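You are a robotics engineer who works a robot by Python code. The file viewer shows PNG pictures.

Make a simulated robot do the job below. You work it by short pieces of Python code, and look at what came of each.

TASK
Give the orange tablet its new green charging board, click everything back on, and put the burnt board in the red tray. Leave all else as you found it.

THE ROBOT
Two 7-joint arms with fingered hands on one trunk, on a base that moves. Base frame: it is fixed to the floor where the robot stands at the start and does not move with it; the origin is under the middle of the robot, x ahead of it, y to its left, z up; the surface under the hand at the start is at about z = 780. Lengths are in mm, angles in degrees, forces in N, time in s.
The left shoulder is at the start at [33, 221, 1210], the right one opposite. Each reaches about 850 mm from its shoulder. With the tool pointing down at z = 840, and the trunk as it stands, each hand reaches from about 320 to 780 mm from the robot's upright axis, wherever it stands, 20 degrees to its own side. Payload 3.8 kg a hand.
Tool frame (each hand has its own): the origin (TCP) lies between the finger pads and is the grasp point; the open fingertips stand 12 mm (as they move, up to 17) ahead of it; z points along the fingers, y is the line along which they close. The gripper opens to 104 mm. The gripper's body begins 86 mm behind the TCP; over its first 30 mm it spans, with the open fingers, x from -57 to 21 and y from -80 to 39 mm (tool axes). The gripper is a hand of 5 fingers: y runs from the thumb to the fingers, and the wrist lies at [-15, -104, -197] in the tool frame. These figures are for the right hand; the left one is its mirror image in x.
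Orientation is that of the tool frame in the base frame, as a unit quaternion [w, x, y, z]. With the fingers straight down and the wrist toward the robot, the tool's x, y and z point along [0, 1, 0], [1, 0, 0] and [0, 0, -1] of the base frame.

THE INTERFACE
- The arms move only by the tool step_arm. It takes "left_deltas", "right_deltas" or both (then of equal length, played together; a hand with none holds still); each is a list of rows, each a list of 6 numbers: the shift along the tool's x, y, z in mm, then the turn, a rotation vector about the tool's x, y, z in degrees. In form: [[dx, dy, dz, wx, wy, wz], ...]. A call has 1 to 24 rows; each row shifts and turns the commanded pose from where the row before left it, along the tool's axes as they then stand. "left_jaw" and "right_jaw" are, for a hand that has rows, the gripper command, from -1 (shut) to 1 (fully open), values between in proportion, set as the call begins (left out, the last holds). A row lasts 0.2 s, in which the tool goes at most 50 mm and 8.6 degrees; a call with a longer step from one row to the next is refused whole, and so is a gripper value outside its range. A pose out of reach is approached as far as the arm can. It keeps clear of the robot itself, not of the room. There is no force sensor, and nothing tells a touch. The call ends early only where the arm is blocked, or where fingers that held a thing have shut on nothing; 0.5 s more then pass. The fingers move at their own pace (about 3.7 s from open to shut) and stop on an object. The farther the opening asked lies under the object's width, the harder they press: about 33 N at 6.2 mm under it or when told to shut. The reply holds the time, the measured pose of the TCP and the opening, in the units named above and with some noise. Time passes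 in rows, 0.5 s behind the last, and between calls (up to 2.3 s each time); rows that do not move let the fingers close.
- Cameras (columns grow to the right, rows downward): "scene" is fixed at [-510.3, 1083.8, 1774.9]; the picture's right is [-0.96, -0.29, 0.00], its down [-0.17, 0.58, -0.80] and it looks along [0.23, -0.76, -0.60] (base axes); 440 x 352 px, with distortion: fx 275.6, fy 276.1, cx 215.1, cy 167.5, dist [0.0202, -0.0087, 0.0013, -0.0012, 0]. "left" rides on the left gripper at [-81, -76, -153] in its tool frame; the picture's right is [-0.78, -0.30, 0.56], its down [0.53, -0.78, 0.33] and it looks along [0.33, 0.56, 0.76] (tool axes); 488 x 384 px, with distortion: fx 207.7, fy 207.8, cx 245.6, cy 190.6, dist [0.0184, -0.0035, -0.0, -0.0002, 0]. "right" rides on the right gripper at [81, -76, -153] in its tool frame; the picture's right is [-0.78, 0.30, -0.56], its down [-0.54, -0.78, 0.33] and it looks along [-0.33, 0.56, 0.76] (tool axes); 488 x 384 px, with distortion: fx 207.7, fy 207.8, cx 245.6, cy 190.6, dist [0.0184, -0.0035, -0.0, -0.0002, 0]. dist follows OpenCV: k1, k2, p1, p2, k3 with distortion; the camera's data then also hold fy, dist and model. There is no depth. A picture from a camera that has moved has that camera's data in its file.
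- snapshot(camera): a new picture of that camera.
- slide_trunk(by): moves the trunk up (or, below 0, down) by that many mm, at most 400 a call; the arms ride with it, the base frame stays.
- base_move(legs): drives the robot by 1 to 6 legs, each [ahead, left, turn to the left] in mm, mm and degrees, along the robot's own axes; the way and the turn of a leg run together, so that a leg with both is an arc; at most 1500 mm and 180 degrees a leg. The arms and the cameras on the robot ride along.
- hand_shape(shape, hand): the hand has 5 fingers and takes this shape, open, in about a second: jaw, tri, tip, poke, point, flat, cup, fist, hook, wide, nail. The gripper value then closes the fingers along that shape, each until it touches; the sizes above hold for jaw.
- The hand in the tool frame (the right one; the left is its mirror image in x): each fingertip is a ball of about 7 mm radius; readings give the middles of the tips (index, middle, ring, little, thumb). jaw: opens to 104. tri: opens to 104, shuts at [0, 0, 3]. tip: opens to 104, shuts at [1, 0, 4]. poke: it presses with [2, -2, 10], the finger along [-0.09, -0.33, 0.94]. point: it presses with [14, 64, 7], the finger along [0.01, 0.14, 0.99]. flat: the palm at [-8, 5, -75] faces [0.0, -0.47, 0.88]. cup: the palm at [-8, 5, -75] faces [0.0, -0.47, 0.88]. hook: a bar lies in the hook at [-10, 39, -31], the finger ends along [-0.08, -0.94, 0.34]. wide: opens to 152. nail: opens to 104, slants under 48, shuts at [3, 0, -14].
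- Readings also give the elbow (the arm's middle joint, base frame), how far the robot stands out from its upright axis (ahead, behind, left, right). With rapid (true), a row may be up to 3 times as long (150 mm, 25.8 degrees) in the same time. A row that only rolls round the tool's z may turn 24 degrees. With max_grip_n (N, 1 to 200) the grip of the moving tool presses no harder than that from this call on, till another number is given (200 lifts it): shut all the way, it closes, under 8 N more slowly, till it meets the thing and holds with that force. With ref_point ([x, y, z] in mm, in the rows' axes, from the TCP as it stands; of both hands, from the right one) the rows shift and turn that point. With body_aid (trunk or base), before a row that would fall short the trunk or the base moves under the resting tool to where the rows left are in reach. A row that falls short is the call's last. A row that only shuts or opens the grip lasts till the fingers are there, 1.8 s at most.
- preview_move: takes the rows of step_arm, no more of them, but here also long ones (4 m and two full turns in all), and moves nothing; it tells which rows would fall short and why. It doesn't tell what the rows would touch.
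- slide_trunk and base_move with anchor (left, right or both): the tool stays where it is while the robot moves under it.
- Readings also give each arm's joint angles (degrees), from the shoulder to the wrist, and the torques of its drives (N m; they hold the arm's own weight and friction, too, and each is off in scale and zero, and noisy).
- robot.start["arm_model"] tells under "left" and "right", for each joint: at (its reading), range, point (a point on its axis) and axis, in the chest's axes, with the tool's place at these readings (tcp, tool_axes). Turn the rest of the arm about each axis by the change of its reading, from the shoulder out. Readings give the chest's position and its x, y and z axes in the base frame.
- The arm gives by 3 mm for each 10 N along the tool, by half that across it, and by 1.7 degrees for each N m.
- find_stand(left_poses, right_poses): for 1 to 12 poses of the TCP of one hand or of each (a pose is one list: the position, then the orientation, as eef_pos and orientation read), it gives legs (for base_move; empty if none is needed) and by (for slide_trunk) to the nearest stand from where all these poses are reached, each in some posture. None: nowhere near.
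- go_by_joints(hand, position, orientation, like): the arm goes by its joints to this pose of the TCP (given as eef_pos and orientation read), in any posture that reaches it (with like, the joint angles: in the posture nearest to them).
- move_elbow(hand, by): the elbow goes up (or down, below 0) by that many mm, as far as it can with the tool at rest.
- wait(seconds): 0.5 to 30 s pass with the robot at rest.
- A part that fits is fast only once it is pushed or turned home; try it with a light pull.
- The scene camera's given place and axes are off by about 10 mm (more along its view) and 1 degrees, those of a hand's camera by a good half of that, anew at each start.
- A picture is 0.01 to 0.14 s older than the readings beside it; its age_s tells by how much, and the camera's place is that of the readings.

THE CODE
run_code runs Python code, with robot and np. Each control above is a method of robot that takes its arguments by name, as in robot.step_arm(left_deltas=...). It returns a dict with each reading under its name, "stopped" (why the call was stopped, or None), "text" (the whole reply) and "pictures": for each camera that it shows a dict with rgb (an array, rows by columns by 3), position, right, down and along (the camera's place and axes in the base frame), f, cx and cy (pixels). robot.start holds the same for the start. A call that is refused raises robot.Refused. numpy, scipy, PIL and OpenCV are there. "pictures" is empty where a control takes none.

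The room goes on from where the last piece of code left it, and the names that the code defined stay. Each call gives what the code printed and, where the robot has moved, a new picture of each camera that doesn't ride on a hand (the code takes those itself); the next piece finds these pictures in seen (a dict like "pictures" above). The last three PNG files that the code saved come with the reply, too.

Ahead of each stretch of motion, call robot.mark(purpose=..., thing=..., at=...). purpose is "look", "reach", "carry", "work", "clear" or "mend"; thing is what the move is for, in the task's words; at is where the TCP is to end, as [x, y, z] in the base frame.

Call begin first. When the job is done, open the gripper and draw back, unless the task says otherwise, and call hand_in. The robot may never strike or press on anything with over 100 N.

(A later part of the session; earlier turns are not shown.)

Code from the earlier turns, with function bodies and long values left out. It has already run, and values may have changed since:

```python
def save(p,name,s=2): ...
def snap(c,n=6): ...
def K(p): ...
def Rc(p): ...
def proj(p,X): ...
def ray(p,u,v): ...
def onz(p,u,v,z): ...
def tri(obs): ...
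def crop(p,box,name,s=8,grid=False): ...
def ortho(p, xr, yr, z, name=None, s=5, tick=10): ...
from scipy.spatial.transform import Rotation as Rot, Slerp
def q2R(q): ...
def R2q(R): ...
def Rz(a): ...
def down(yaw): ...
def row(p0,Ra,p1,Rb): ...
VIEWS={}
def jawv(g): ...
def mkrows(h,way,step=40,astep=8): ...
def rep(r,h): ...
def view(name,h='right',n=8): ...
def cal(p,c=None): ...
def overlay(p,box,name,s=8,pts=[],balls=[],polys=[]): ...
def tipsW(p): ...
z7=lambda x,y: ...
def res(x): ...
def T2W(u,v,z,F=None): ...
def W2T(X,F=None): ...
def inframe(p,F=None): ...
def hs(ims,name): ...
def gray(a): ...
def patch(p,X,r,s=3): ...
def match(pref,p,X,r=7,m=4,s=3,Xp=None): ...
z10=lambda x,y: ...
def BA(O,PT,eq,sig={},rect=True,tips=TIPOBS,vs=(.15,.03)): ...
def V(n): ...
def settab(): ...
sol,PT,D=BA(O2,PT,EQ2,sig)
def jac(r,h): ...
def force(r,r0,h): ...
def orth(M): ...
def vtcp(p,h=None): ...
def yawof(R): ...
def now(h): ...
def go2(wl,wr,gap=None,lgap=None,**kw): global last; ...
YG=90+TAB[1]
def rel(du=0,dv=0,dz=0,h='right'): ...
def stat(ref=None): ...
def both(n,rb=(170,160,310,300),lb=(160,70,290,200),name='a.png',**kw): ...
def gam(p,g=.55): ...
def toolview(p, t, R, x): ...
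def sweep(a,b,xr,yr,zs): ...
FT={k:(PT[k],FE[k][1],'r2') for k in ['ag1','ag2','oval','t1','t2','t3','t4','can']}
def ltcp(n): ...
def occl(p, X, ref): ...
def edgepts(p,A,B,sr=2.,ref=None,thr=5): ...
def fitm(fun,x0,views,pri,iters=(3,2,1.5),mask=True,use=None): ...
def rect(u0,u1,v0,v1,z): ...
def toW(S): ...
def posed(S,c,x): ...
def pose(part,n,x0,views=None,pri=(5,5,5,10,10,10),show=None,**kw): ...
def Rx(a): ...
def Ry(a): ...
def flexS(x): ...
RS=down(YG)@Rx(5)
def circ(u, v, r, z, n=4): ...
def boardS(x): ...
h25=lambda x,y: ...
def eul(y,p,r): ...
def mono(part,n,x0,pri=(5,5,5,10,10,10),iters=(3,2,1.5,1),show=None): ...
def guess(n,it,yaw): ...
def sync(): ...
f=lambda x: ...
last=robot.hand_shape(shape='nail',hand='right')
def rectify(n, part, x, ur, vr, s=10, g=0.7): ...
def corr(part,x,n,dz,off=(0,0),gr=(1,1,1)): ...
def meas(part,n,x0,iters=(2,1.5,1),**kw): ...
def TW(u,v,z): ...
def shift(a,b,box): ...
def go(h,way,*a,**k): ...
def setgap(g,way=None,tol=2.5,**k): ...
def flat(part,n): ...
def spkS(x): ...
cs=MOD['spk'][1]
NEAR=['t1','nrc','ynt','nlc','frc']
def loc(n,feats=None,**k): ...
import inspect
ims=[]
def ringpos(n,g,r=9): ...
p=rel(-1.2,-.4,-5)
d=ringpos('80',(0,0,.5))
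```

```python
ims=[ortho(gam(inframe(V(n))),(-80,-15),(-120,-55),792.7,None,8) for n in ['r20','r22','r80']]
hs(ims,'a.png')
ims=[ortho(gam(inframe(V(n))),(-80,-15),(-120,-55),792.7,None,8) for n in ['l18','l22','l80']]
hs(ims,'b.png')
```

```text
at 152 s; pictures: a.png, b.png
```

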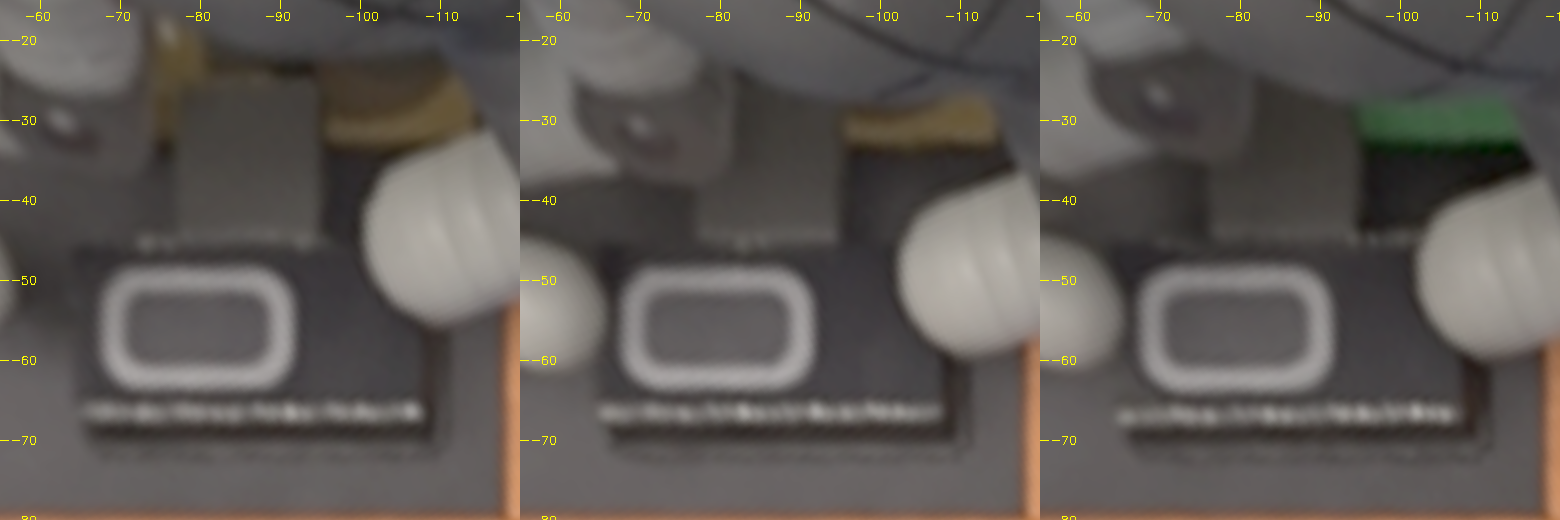

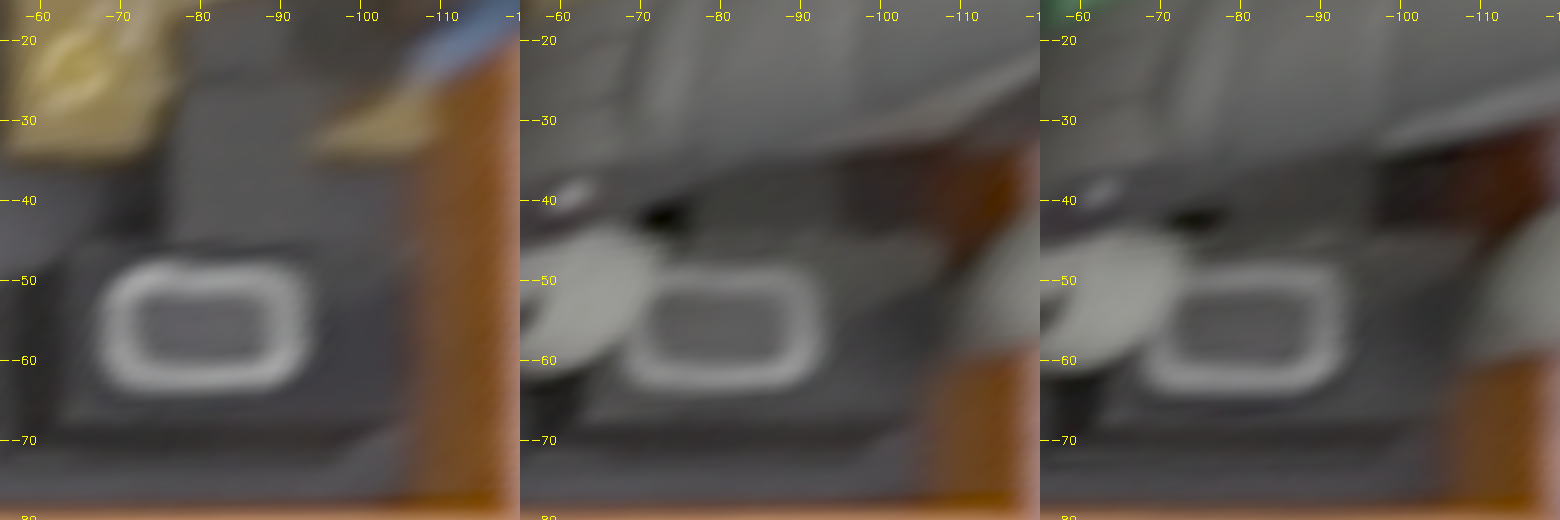

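```python
robot.mark(purpose='work',thing='speaker',at=[float(a) for a in T2W(-51,-85.5,785)])
setgap(46,way=[(rel(.8,.3,4.5),None,2)]);stat();print(last['right_finger_gap'])
RP=down(YG)@Rx(-1)
go('right',[(T2W(-50,-85.7,792),RP,6)]);stat()
both('81',lb=(220,70,340,190),name='b.png');loc('r81',NEAR);loc('l81')
d=ringpos('81',(0,0,.5))
x=pose('spkfull','81',np.r_[cs+d,0,0,0],iters=(.9,.8,.8),pri=(3,3,3,2,2,3),show='a.png')
```

```text
T [-51.88 -86.81 784.47] yaw 90.01 F (array([0.3, 1.6, 2. ]), 4.2) tips [1.2, 28.6, -14.6] [-1.0, -28.3, -14.3]
43.7
right t 154.0 pos [433.2, -147.8, 793.2] err [-0.3  0.5  1.2] rot [-0.2 -0.3 -0.1] gap 44.3 tq [3.91, 7.61, 8.2, 3.63, 0.71, 0.4, 0.01] 
  T [-50.93 -86.87 794.26] yaw 89.9 F (array([ 0.3, -0.8,  0.4]), -0.4) tips [1.2, 28.6, -14.6] [0.6, -31.0, -13.7]
r81 shift [-1.61  1.25 -0.74] rot [ 0.09  0.22 -0.16] {'t1': 0.1, 'nrc': 0.1, 'ynt': 0.1, 'nlc': 0.1, 'frc': 0.1}
l81 shift [-1.54 -0.61 -1.12] rot [-0.08  0.05 -0.05] {'t1': 0.1, 't2': 0.2, 't3': 0.1, 'yn': 0.3}
ring 81 off home [-0.07 -0.13  0.08] res [ 0.01  0.    0.01 -0.  ] [0.993, 0.907] tcp off [-0.5   0.04 11.61]
spkfull 81 pose [-56.43 -85.74 792.75   0.03  -4.62   0.47] sd [0.06 0.05 0.08 0.24 0.57 0.22] 0.18 196 | off home [ 0.17 -0.27  0.03] | in tool [3.37 0.37 0.26]
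at 154 s; pictures: scene, b.png, a.png
```

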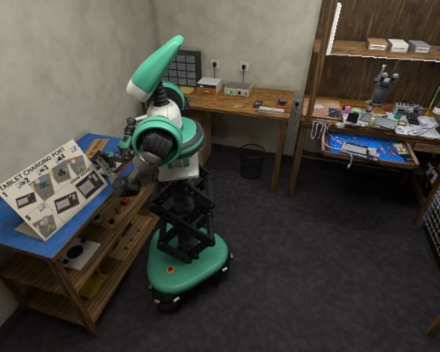

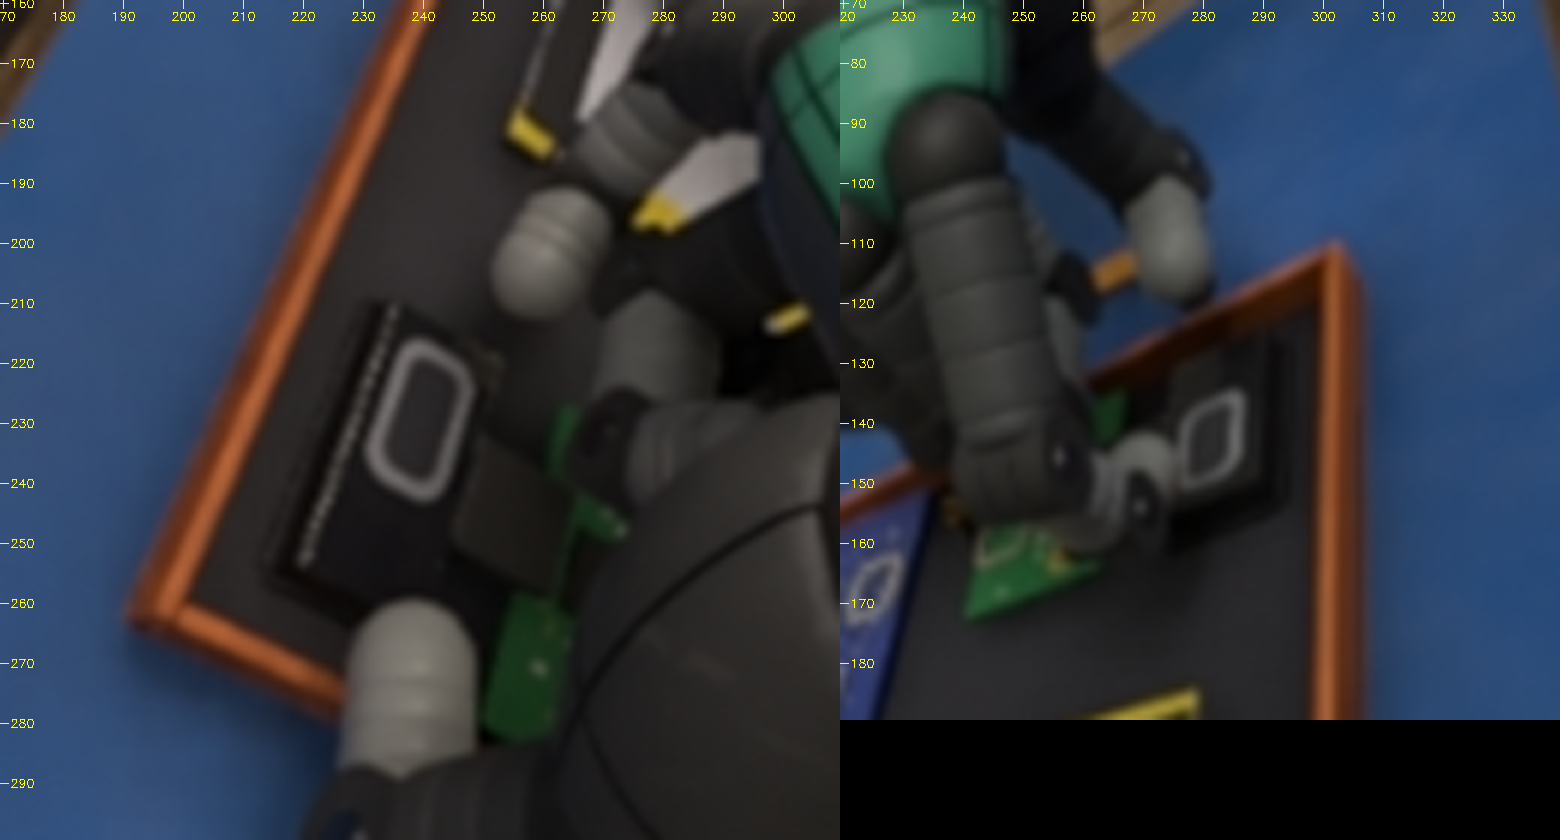

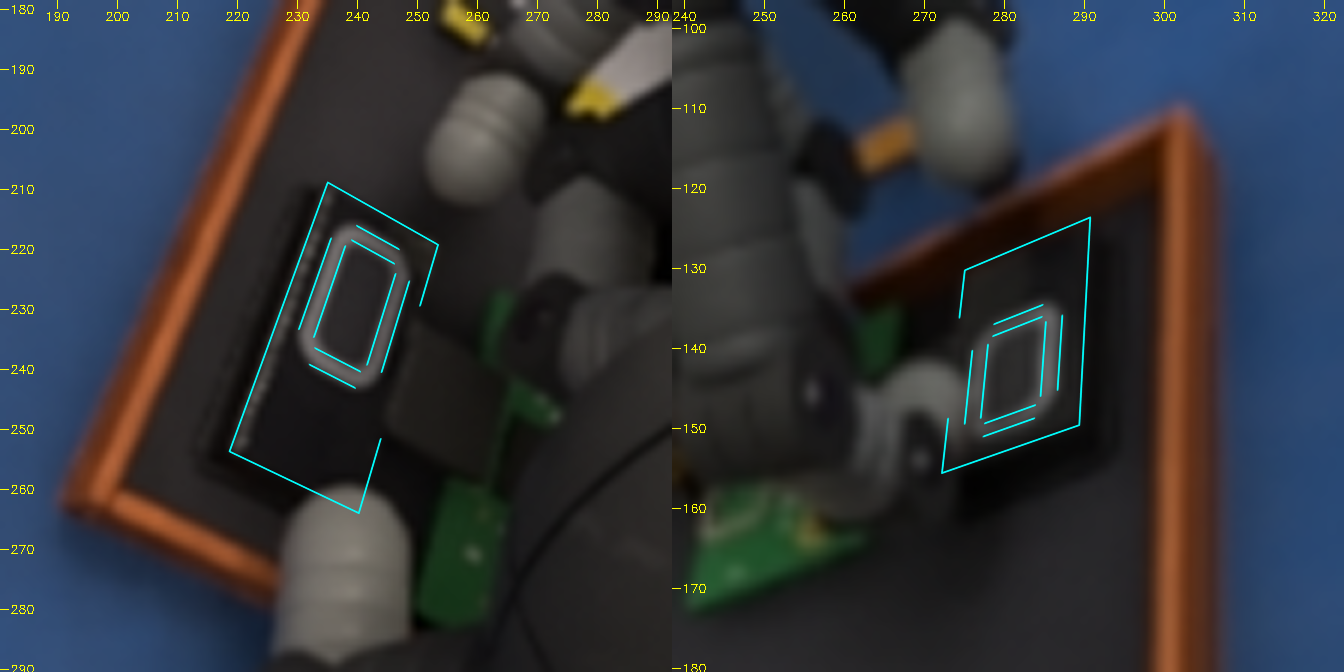

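```python
Rfree=last
setgap(18,way=[(T2W(-52.5,-85.3,788.5),None,1)],max_grip_n=200);stat();print(last['right_finger_gap'])
p=T2W(-54,-86,770)
go('right',[(T2W(-52.5,-85.3,784),None,5),(p,None,4),(p,None)]);stat()
both('82',lb=(220,70,340,190),name='b.png');loc('r82',NEAR);loc('l82')
d=ringpos('82',(0,0,0))
x=pose('spkfull','82',np.r_[cs,0,0,0],iters=(.9,.8,.8),pri=(3,3,3,2,2,3),show='a.png')
```

```text
T [-53.25 -85.5  790.43] yaw 89.83 F (array([-0.1,  0.3,  0.4]), 0.8) tips [3.3, 15.8, -14.5] [2.6, -16.5, -15.1]
18.6
right t 157.6 pos [431.8, -143.4, 780.4] err [ 2.3  4.9 10.4] rot [ 0.1 -0.5 -0.2] gap 15.6 tq [-2.02, 6.14, 2.32, -2.15, -1.37, -1.14, -0.34] 
  T [-53.05 -81.7  781.49] yaw 89.82 F (array([ 2.9,  3.8, 18.9]), 24.3) tips [3.7, 10.7, -17.2] [2.7, -7.7, -19.2]
r82 shift [-1.77  1.87 -0.57] rot [ 0.32  0.06 -0.01] {'t1': 0.2, 'nrc': 0.0, 'ynt': 0.3, 'nlc': 0.1, 'frc': 0.0}
l82 shift [-1.28  0.32 -0.99] rot [-0.03 -0.01 -0.04] {'t1': 0.1, 't2': 0.1, 't3': 0.1, 'yn': 0.2}
Traceback (most recent call last):
  File "code84", line 6, in <module>
    d=ringpos('82',(0,0,0))
  File "code77", line 9, in ringpos
    so=least_squares(lambda d:np.concatenate([proj(V(h+n),T2W(*(RING+d)))[0]-obs[h][0] for h in obs]),d);d=so.x
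  File "code77", line 9, in <lambda>
    so=least_squares(lambda d:np.concatenate([proj(V(h+n),T2W(*(RING+d)))[0]-obs[h][0] for h in obs]),d);d=so.x
                                              ~~~~~~~~~~~~~~~~~~~~~~~~~~~~~~^~~~~~~~~~
TypeError: unsupported operand type(s) for -: 'float' and 'NoneType'
at 158 s; pictures: scene, b.png
```

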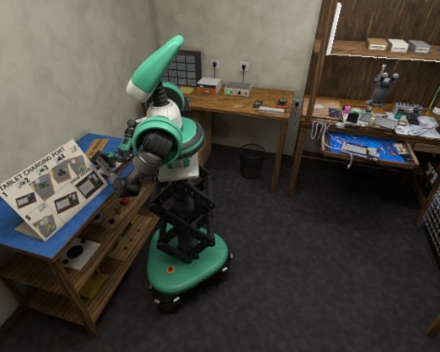

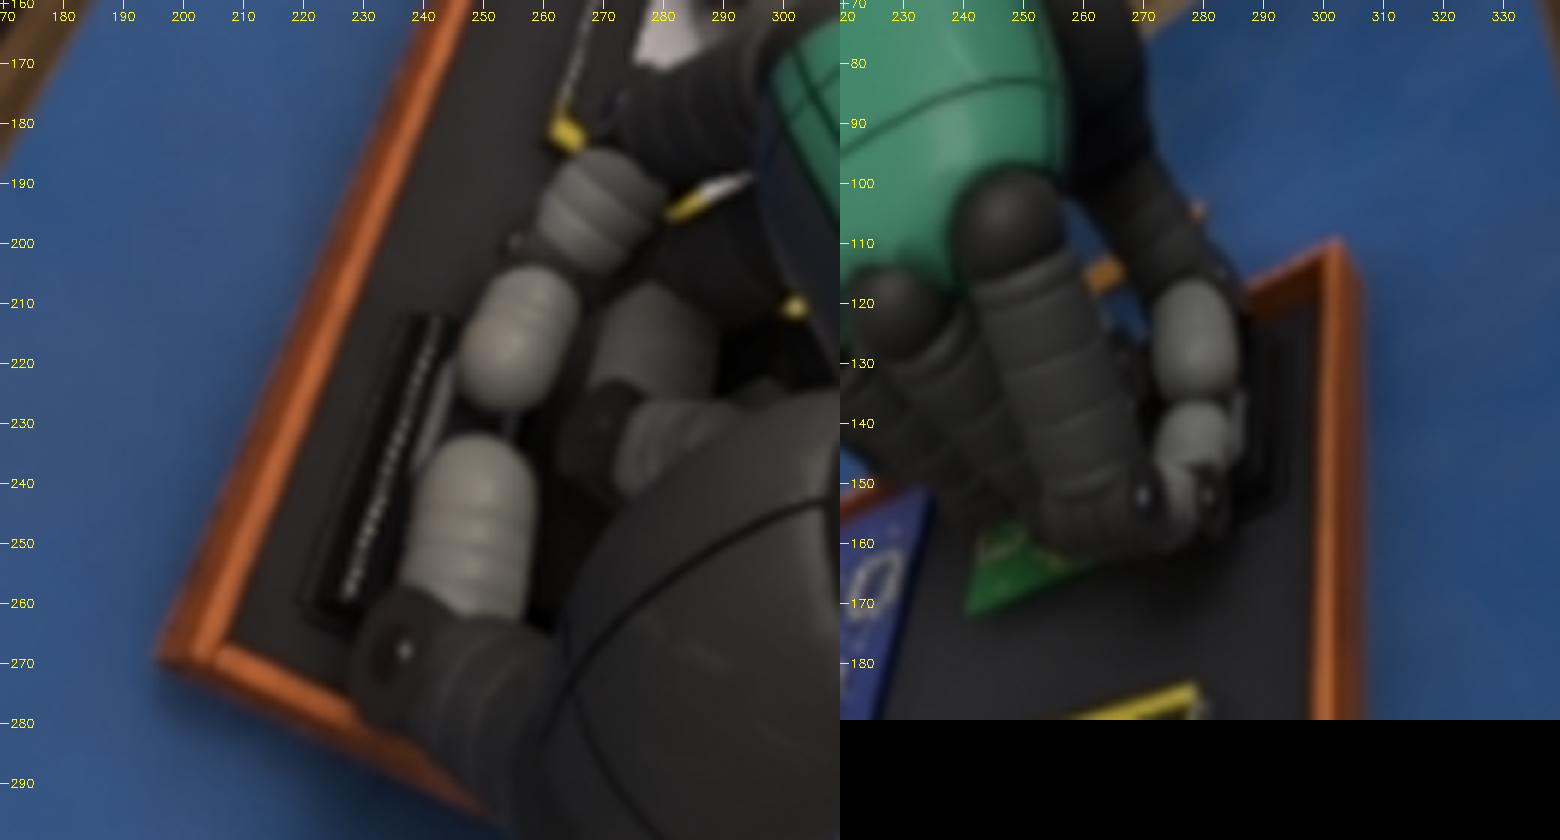

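```python
robot.mark(purpose='work',thing='speaker',at=[float(a) for a in T2W(-52.6,-86.2,783)])
go('right',[(T2W(-52.5,-85.5,784),None,7),(T2W(-51,-85.8,789),None,7)],quiet=True)
setgap(47,way=[(T2W(-50.5,-86.0,788),RS,.3)]);stat();print(last['right_finger_gap'])
both('83',lb=(220,70,340,190),name='b.png');loc('r83',NEAR);loc('l83')
d=ringpos('83',(0,0,0))
x=pose('spkfull','83',np.r_[cs,0,0,0],iters=(.9,.8,.8),pri=(3,3,3,2,2,3),show='a.png')
```

```text
T [-50.11 -85.74 789.47] yaw 89.91 F (array([ 0.3,  0.9, -0.2]), 1.1) tips [0.7, 30.8, -14.5] [1.7, -30.7, -14.3]
47.0
r83 shift [-3.4   0.48 -0.75] rot [ 0.04 -0.   -0.19] {'t1': 0.1, 'nrc': 0.1, 'ynt': 0.1, 'nlc': 0.0, 'frc': 0.0}
l83 shift [-1.43  0.09 -2.22] rot [-0.08  0.02  0.02] {'t1': 0.2, 't2': 0.2, 't3': 0.2, 'yn': 0.4}
ring 83 off home [-0.03 -0.06  0.04] res [-0. -0. -0.  0.] [0.996, 0.974] tcp off [-1.    0.76  7.24]
spkfull 83 pose [-56.47 -85.67 792.72  -0.    -4.09   0.54] sd [0.06 0.05 0.08 0.26 0.53 0.24] 0.16 191 | off home [ 0.14 -0.2  -0.  ] | in tool [ 2.89 -0.64 -4.05]
at 160 s; pictures: scene, b.png, a.png
```

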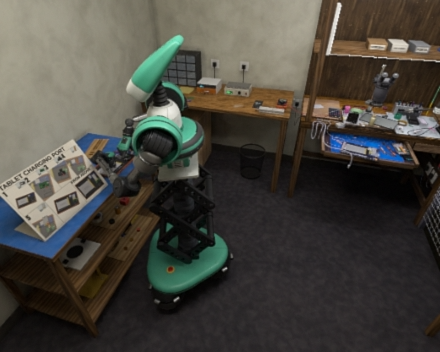

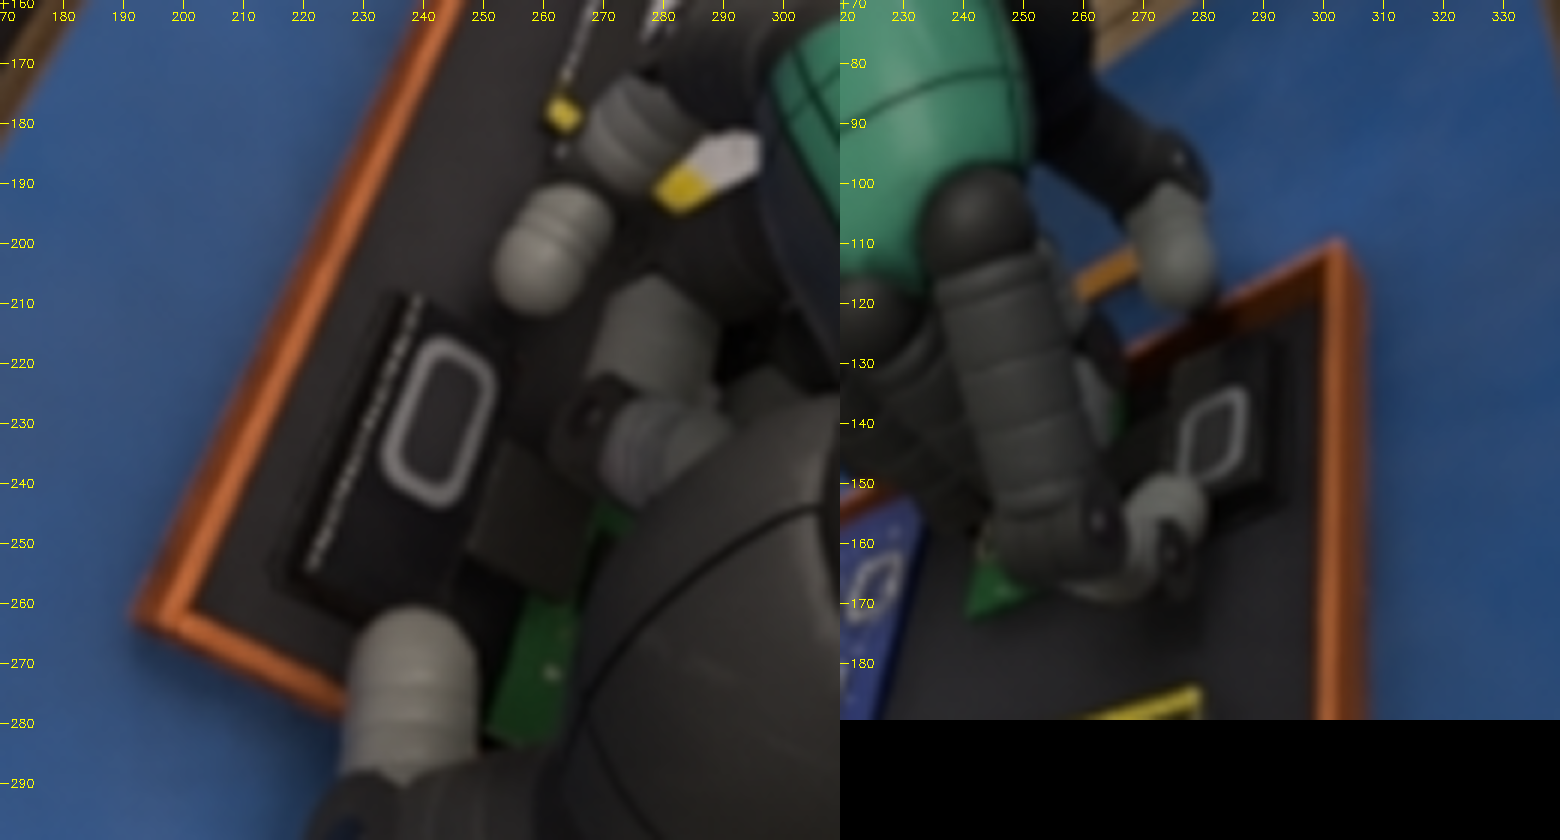

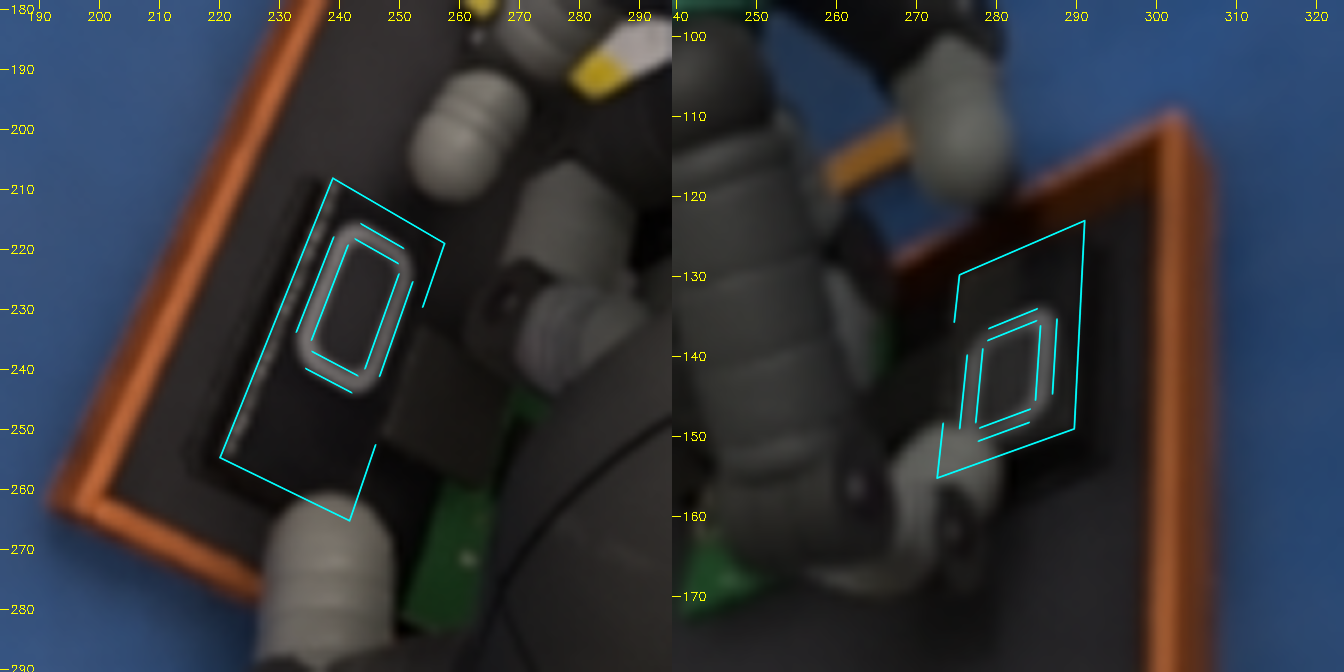

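```python
Rfree=last
p=rel(0,-.4,-7)
go('right',[(p,None,4)],quiet=True);stat()
go('right',[(p,None)],gap=28,max_grip_n=6);
if last['right_finger_gap']>41: go('right',[(p,None)],gap=28)
stat()
both('84',lb=(220,70,340,190),name='b.png');loc('r84',NEAR,verbose=False);loc('l84',verbose=False)
d=ringpos('84',(0,0,0))
x=pose('spkfull','84',np.r_[cs+d,0,0,0],iters=(.9,.8,.8),pri=(3,3,3,2,2,3))
p=rel(0,0,2)
go('right',[(p,None,4),(p,None)]);stat()
both('85',lb=(220,70,340,190),name='b.png');loc('r85',NEAR,verbose=False);loc('l85',verbose=False)
d=ringpos('85',(0,0,0))
x=pose('spkfull','85',np.r_[cs+d,0,0,0],iters=(.9,.8,.8),pri=(3,3,3,2,2,3),show='a.png')
```

```text
T [-53.31 -87.76 783.51] yaw 89.86 F (array([-1.1, -0.1,  3. ]), 2.5) tips [0.7, 30.8, -14.5] [1.7, -30.7, -14.3]
right t 162.1 pos [431.4, -149.1, 782.8] err [-1.5 -0.2  1.8] rot [-0.3 -0.3 -0.1] gap 40.4 tq [3.43, 6.87, 7.46, 2.95, 0.45, -0.1, 0.02] 
  T [-52.51 -87.35 782.92] yaw 89.82 F (array([1.1, 0.8, 1.5]), 3.0) tips [2.5, 26.9, -14.5] [1.7, -28.0, -14.4]
ring 84 off home [-0.03 -0.06 -0.01] res [ 0.02  0.    0.02 -0.  ] [0.995, 0.987] tcp off [-1.25 -0.03  0.7 ]
spkfull 84 pose [-56.47 -85.63 792.69   0.38  -3.58   0.56] sd [0.07 0.06 0.11 0.32 0.51 0.25] 0.14 176 | off home [ 0.13 -0.16 -0.04] | in tool [  2.62  -0.42 -10.61]
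right t 162.9 pos [431.4, -149.2, 783.1] err [-1.5 -0.3  0.1] rot [-0.3 -0.3 -0.1] gap 40.2 tq [4.87, 7.93, 8.48, 3.41, 0.57, 0.24, -0.01] 
  T [-52.57 -87.42 783.18] yaw 89.83 F (array([-0.1,  0.7, -1.4]), -0.4) tips [2.5, 26.9, -14.5] [2.0, -27.2, -15.4]
ring 85 off home [-0.   -0.03 -0.06] res [ 0.02  0.01  0.03 -0.  ] [0.994, 0.979] tcp off [-1.23 -0.04  0.85]
spkfull 85 pose [-56.48 -85.66 792.69   0.24  -3.04   0.61] sd [0.07 0.06 0.11 0.34 0.51 0.26] 0.14 172 | off home [ 0.12 -0.19 -0.04] | in tool [  2.66  -0.43 -10.46]
at 163 s; pictures: scene, b.png, a.png
```

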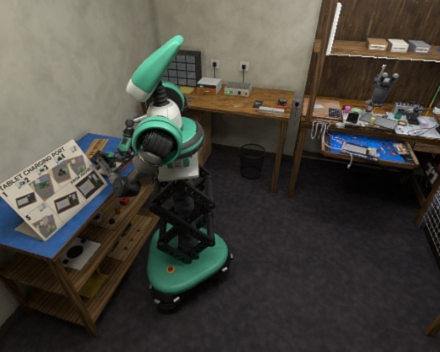

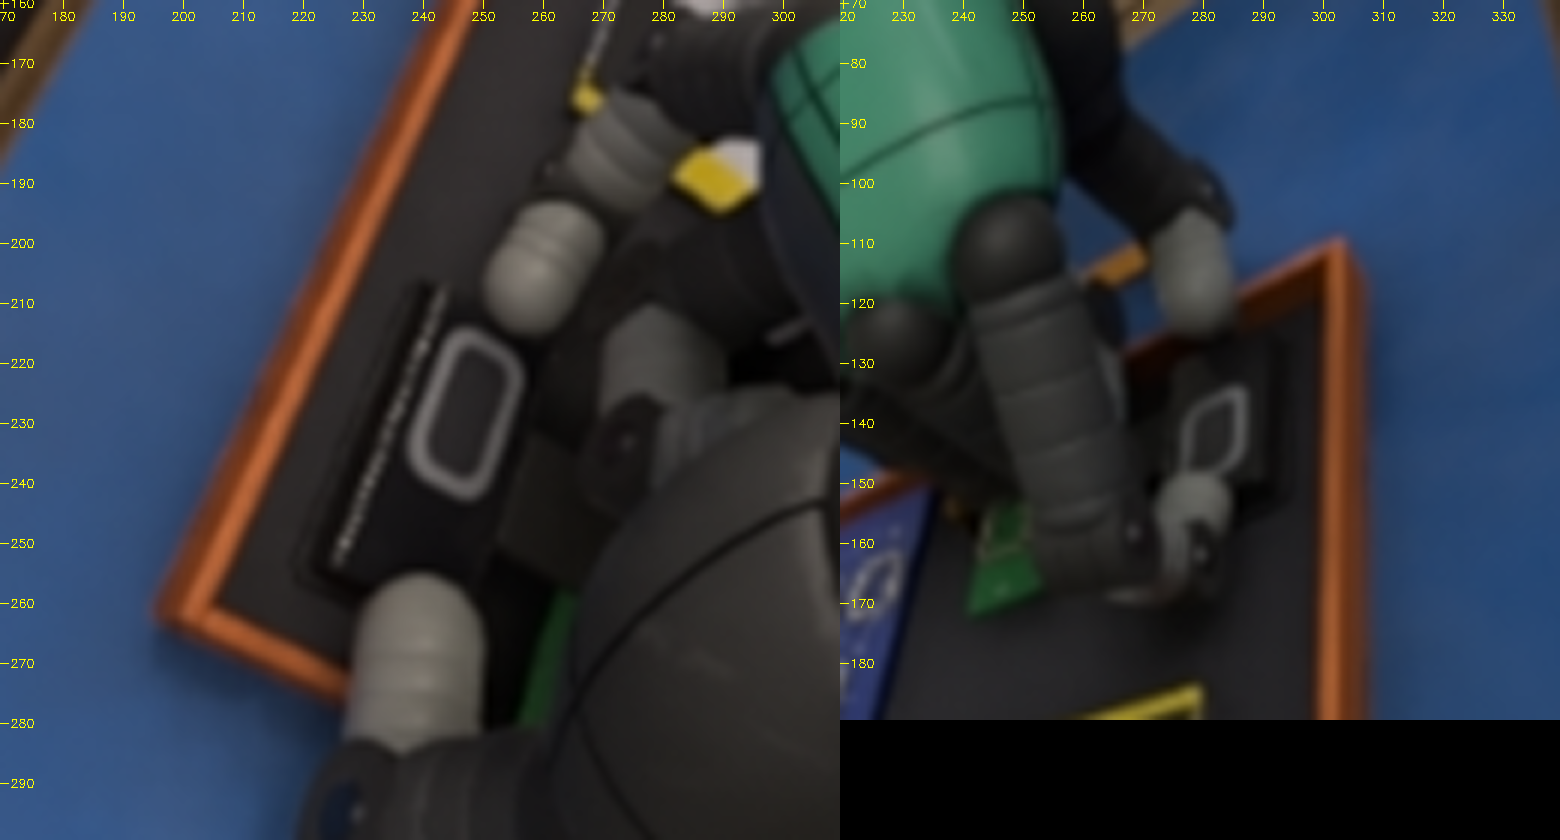

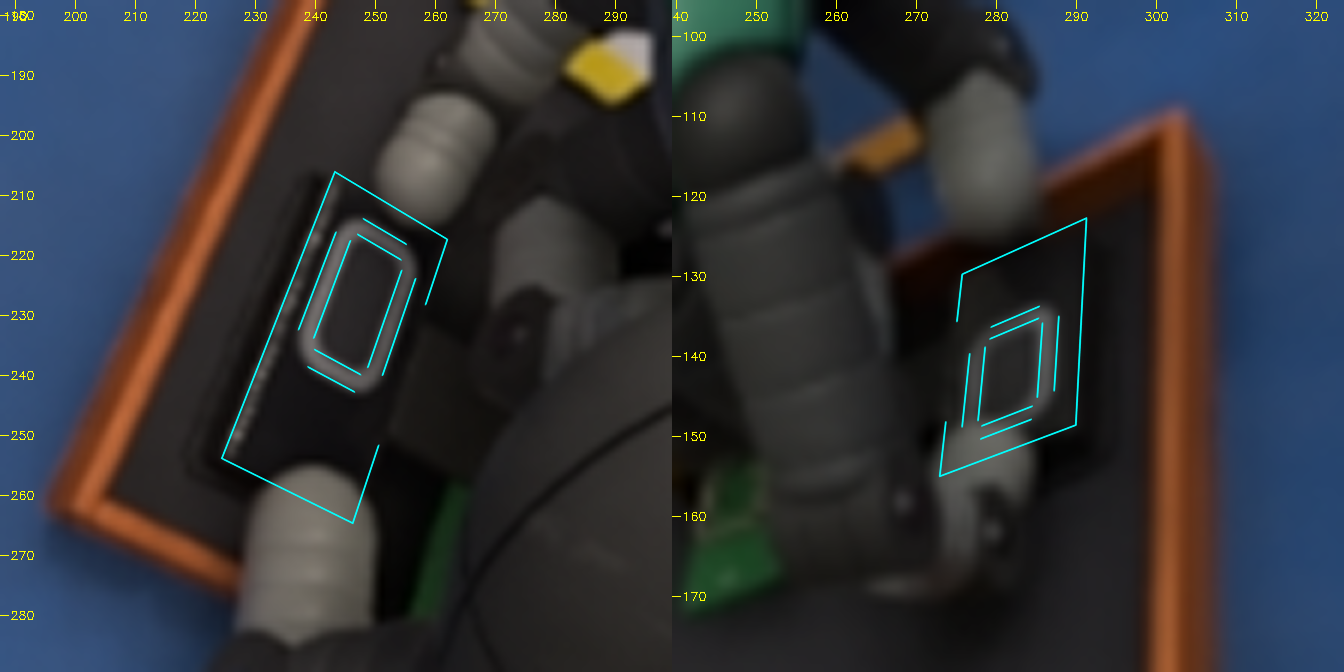

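```python
p=rel(0,0,1.2)
go('right',[(p,None,4)]);stat()
both('86',lb=(220,70,340,190),name='b.png');loc('r86',NEAR,verbose=False);loc('l86',verbose=False)
d=ringpos('86',(0,0,0))
x=pose('spkfull','86',np.r_[cs+d,0,0,0],iters=(.9,.8,.8),pri=(3,3,3,2,2,3))
```

```text
right t 163.5 pos [432.3, -147.4, 784.7] err [-0.6  1.5  0.5] rot [-0.3 -0.3 -0.1] gap 34.8 tq [3.8, 8.39, 8.39, 3.19, 0.47, 0.05, -0.02] 
  T [-53.2  -84.77 785.4 ] yaw 89.86 F (array([ 0.4,  1.6, -1.1]), 1.2) tips [1.7, 23.2, -14.9] [1.3, -22.4, -16.0]
ring 86 off home [-0.21 -0.27  0.28] res [-0.02 -0.01 -0.03  0.  ] [0.992, 0.678] tcp off [-1.45  4.26  3.57]
spkfull 86 pose [-56.48 -85.7  792.74   0.    -3.65   0.46] sd [0.08 0.07 0.13 0.47 0.56 0.29] 0.12 158 | off home [ 0.12 -0.24  0.02] | in tool [ 2.38 -4.52 -7.41]
at 164 s; pictures: scene, b.png
```

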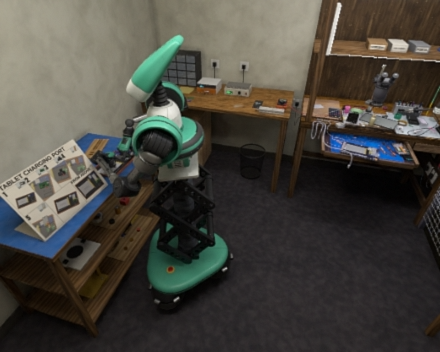

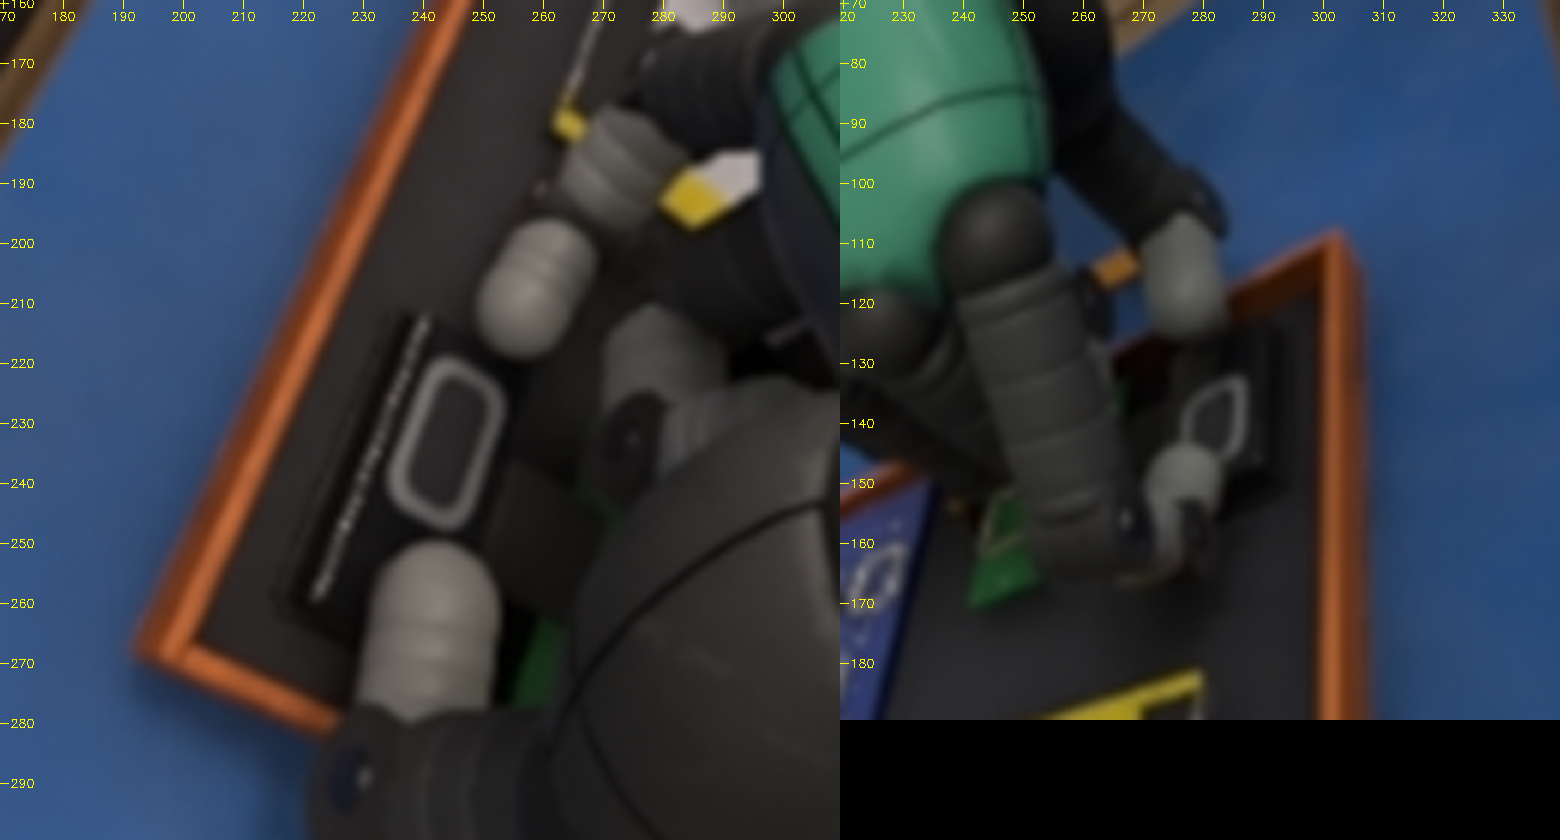

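```python
xf=mono('flex','l76',np.r_[-15,-171.8,787.5,0,0,0],pri=(3,3,.01,.01,.01,5),iters=(1.5,1,.9))
robot.mark(purpose='clear',thing='speaker',at=[float(a) for a in T2W(-48,-82,795)])
go('right',[(rel(-1,5,1),None),(T2W(-48,-81,795),None,12)],gap=42,quiet=True);stat()
RF=down(YG)@Rx(-1)
robot.mark(purpose='reach',thing='orange flex cable',at=[float(a) for a in T2W(-8.7,-171.8,776.5)])
p=T2W(-7,-171.8,784)
go('right',[(T2W(-12,-165,795),RF,25),(p,None,8),(p,None)],gap=23);Rfree=last;stat()
both('87',lb=(200,50,340,190),name='b.png');loc('r87',list(FT));loc('l87');print(W2T(ltcp('r87')[0]))
x=pose('flex','87',np.r_[-15,-171.8,787.5,0,0,0],iters=(2,1.2,.9),show='a.png')
```

```text
flex l76 mono [ -17.08 -166.76  787.5    -0.      0.     -0.31] sd [0.29 0.18 0.01 0.01 0.01 0.78] 0.18 70 in tool [-67.14 179.78  55.98]
  T [-51.7  -80.98 797.25] yaw 89.98 F (array([-0.5, -0.2,  0.7]), 0.3) tips [1.2, 27.6, -13.4] [2.8, -29.4, -14.7]
right t 166.2 pos [469.6, -236.6, 786.9] err [-1.   0.5  2.9] rot [-0.4 -0.2  0.1] gap 23.4 tq [4.0, 9.25, 9.19, 3.21, 0.66, 0.21, 0.04] 
  T [ -10.96 -170.24  787.81] yaw 89.92 F (array([-0., -0., -0.]), 0.0) tips [3.3, 19.8, -14.0] [1.6, -19.4, -15.4]
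r87 shift [-2.19  3.44  1.27] rot [ 0.45  0.04 -0.53] {'t1': 0.1, 't2': 0.0, 't3': 0.1, 't4': 0.2, 'yn': 0.2, 'ynt': 0.3, 'nlc': 0.3}
l87 shift [ 0.1   3.92 -1.91] rot [-0.19 -0.26 -0.31] {'t1': 0.2, 't2': 0.1, 't3': 0.3, 'yn': 0.1}
[ -12.91 -168.23  788.57]
flex 87 pose [ -17.21 -170.83  789.15    3.06    0.04   -1.18] sd [0.12 0.1  0.28 1.74 0.81 0.4 ] 0.09 73 | off home [-35.9  -87.1   -3.96] | in tool [ 4.27 -2.65 -0.61]
at 166 s; pictures: scene, b.png, a.png
```

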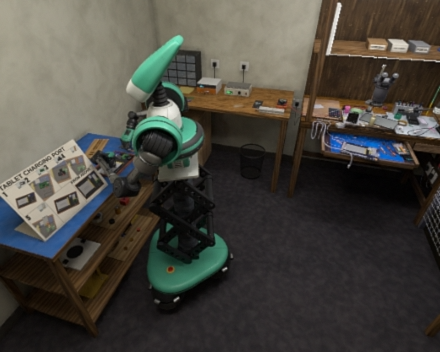

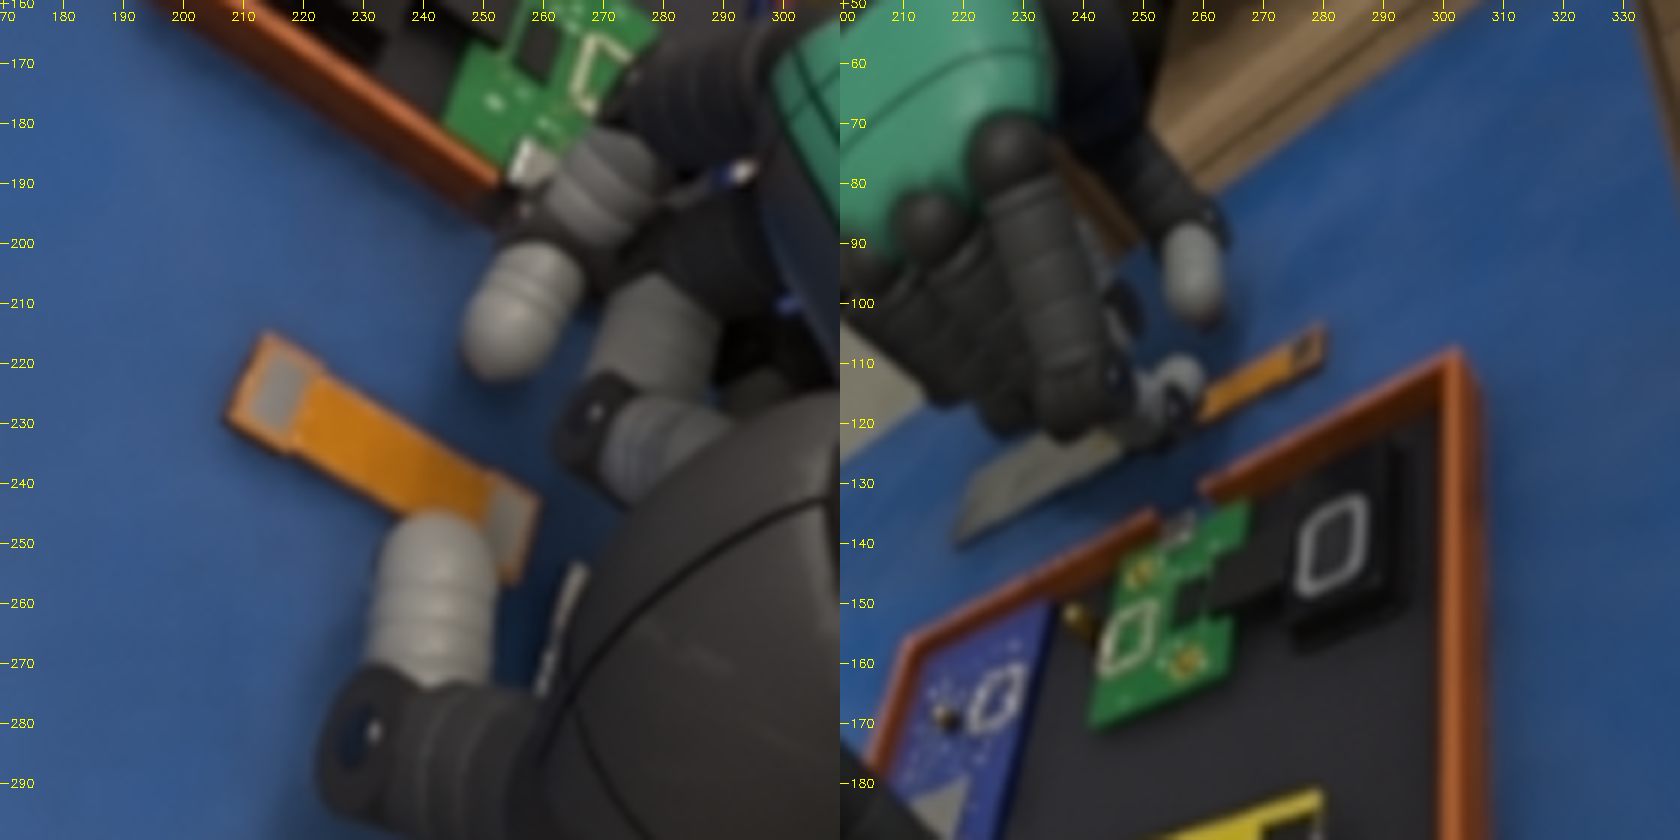

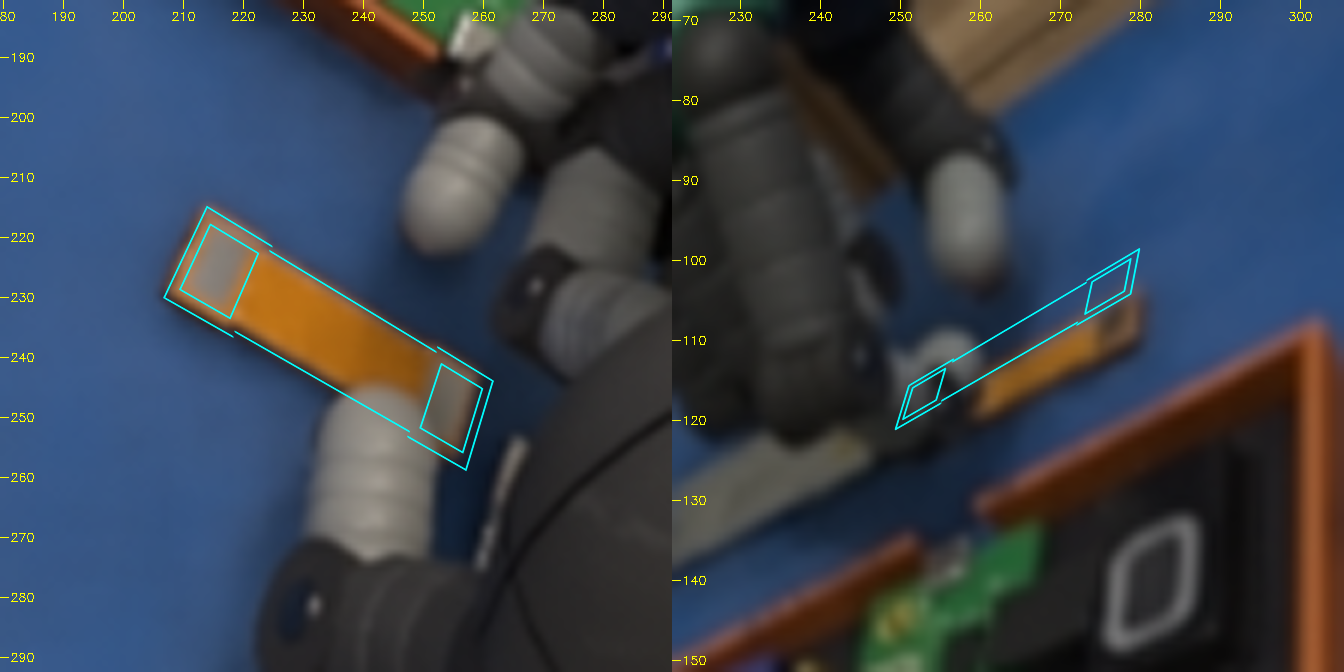

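```python
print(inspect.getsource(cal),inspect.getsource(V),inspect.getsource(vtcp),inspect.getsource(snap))
for n in range(76,88):
    for h in 'lr':
        k=h+str(n)
        if k in D:
            a=cal(VIEWS[k]);b=V(k);M=Rc(b).T@Rc(a)
            # where the tablet points lie in the reading frame
            out=[W2T(a['position']+M.T@(T2W(*P)-b['position']))-P for P in (np.array([0,-85,790.]),)]
            print(k,out,Rot.from_matrix(M.T).as_rotvec(degrees=True), VIEWS[k]['tcp'] if h=='l' else '')
print(shift('l76','l87',(262,100,285,115)),shift('l76','l87',(262,175,310,200)),shift('l76','l87',(330,60,380,140)))
print({k:W2T(v[0]) for k,v in FT.items()})
```

```text
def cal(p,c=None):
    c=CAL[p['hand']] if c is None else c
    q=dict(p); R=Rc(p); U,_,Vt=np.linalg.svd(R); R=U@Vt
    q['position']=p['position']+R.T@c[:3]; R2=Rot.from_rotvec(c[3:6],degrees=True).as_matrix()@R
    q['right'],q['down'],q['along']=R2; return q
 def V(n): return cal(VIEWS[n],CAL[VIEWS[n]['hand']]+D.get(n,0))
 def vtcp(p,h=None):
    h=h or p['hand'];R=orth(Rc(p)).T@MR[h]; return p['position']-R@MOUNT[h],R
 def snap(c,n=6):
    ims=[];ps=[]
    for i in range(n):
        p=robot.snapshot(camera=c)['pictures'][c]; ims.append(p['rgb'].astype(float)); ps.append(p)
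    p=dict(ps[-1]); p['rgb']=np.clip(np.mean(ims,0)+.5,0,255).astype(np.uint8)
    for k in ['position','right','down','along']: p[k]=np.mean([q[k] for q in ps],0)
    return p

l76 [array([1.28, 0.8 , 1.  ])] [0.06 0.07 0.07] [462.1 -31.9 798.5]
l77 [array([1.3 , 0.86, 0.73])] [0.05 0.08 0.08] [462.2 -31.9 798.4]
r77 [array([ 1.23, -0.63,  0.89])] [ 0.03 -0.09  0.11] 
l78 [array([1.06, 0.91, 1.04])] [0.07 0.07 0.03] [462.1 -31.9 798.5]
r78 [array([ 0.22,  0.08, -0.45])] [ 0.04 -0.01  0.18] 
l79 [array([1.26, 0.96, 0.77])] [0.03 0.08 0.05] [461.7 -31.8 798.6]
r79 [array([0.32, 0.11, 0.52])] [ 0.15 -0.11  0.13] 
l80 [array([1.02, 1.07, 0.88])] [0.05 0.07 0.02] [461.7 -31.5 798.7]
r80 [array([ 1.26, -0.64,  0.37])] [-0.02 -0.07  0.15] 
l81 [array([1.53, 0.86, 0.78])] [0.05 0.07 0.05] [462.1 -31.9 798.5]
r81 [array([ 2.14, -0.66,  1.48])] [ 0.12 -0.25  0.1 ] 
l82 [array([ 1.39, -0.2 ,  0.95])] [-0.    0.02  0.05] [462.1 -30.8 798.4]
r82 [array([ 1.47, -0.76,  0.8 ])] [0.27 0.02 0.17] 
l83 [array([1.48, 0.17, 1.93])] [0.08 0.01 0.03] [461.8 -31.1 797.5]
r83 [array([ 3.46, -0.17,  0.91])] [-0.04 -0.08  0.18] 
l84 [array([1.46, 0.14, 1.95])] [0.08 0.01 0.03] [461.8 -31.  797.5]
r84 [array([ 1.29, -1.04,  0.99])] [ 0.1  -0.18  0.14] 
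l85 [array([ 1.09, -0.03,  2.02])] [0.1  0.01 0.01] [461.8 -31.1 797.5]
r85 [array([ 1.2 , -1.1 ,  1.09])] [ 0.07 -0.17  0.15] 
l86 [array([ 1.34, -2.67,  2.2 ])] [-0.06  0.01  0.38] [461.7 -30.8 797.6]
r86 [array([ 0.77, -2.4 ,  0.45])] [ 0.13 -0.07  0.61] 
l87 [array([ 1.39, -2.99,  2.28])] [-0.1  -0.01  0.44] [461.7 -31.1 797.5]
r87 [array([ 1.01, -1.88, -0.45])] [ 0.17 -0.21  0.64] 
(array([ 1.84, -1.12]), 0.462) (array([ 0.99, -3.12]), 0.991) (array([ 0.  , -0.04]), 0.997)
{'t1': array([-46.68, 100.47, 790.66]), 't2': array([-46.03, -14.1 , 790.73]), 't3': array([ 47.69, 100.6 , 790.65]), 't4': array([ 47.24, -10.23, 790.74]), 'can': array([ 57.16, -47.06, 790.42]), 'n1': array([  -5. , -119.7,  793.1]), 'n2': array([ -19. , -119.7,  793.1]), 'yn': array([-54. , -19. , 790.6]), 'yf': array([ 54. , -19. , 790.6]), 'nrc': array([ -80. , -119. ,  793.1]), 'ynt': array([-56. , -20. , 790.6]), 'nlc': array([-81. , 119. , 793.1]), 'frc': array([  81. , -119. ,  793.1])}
at 166 s; pictures: none, as the robot has not moved
```

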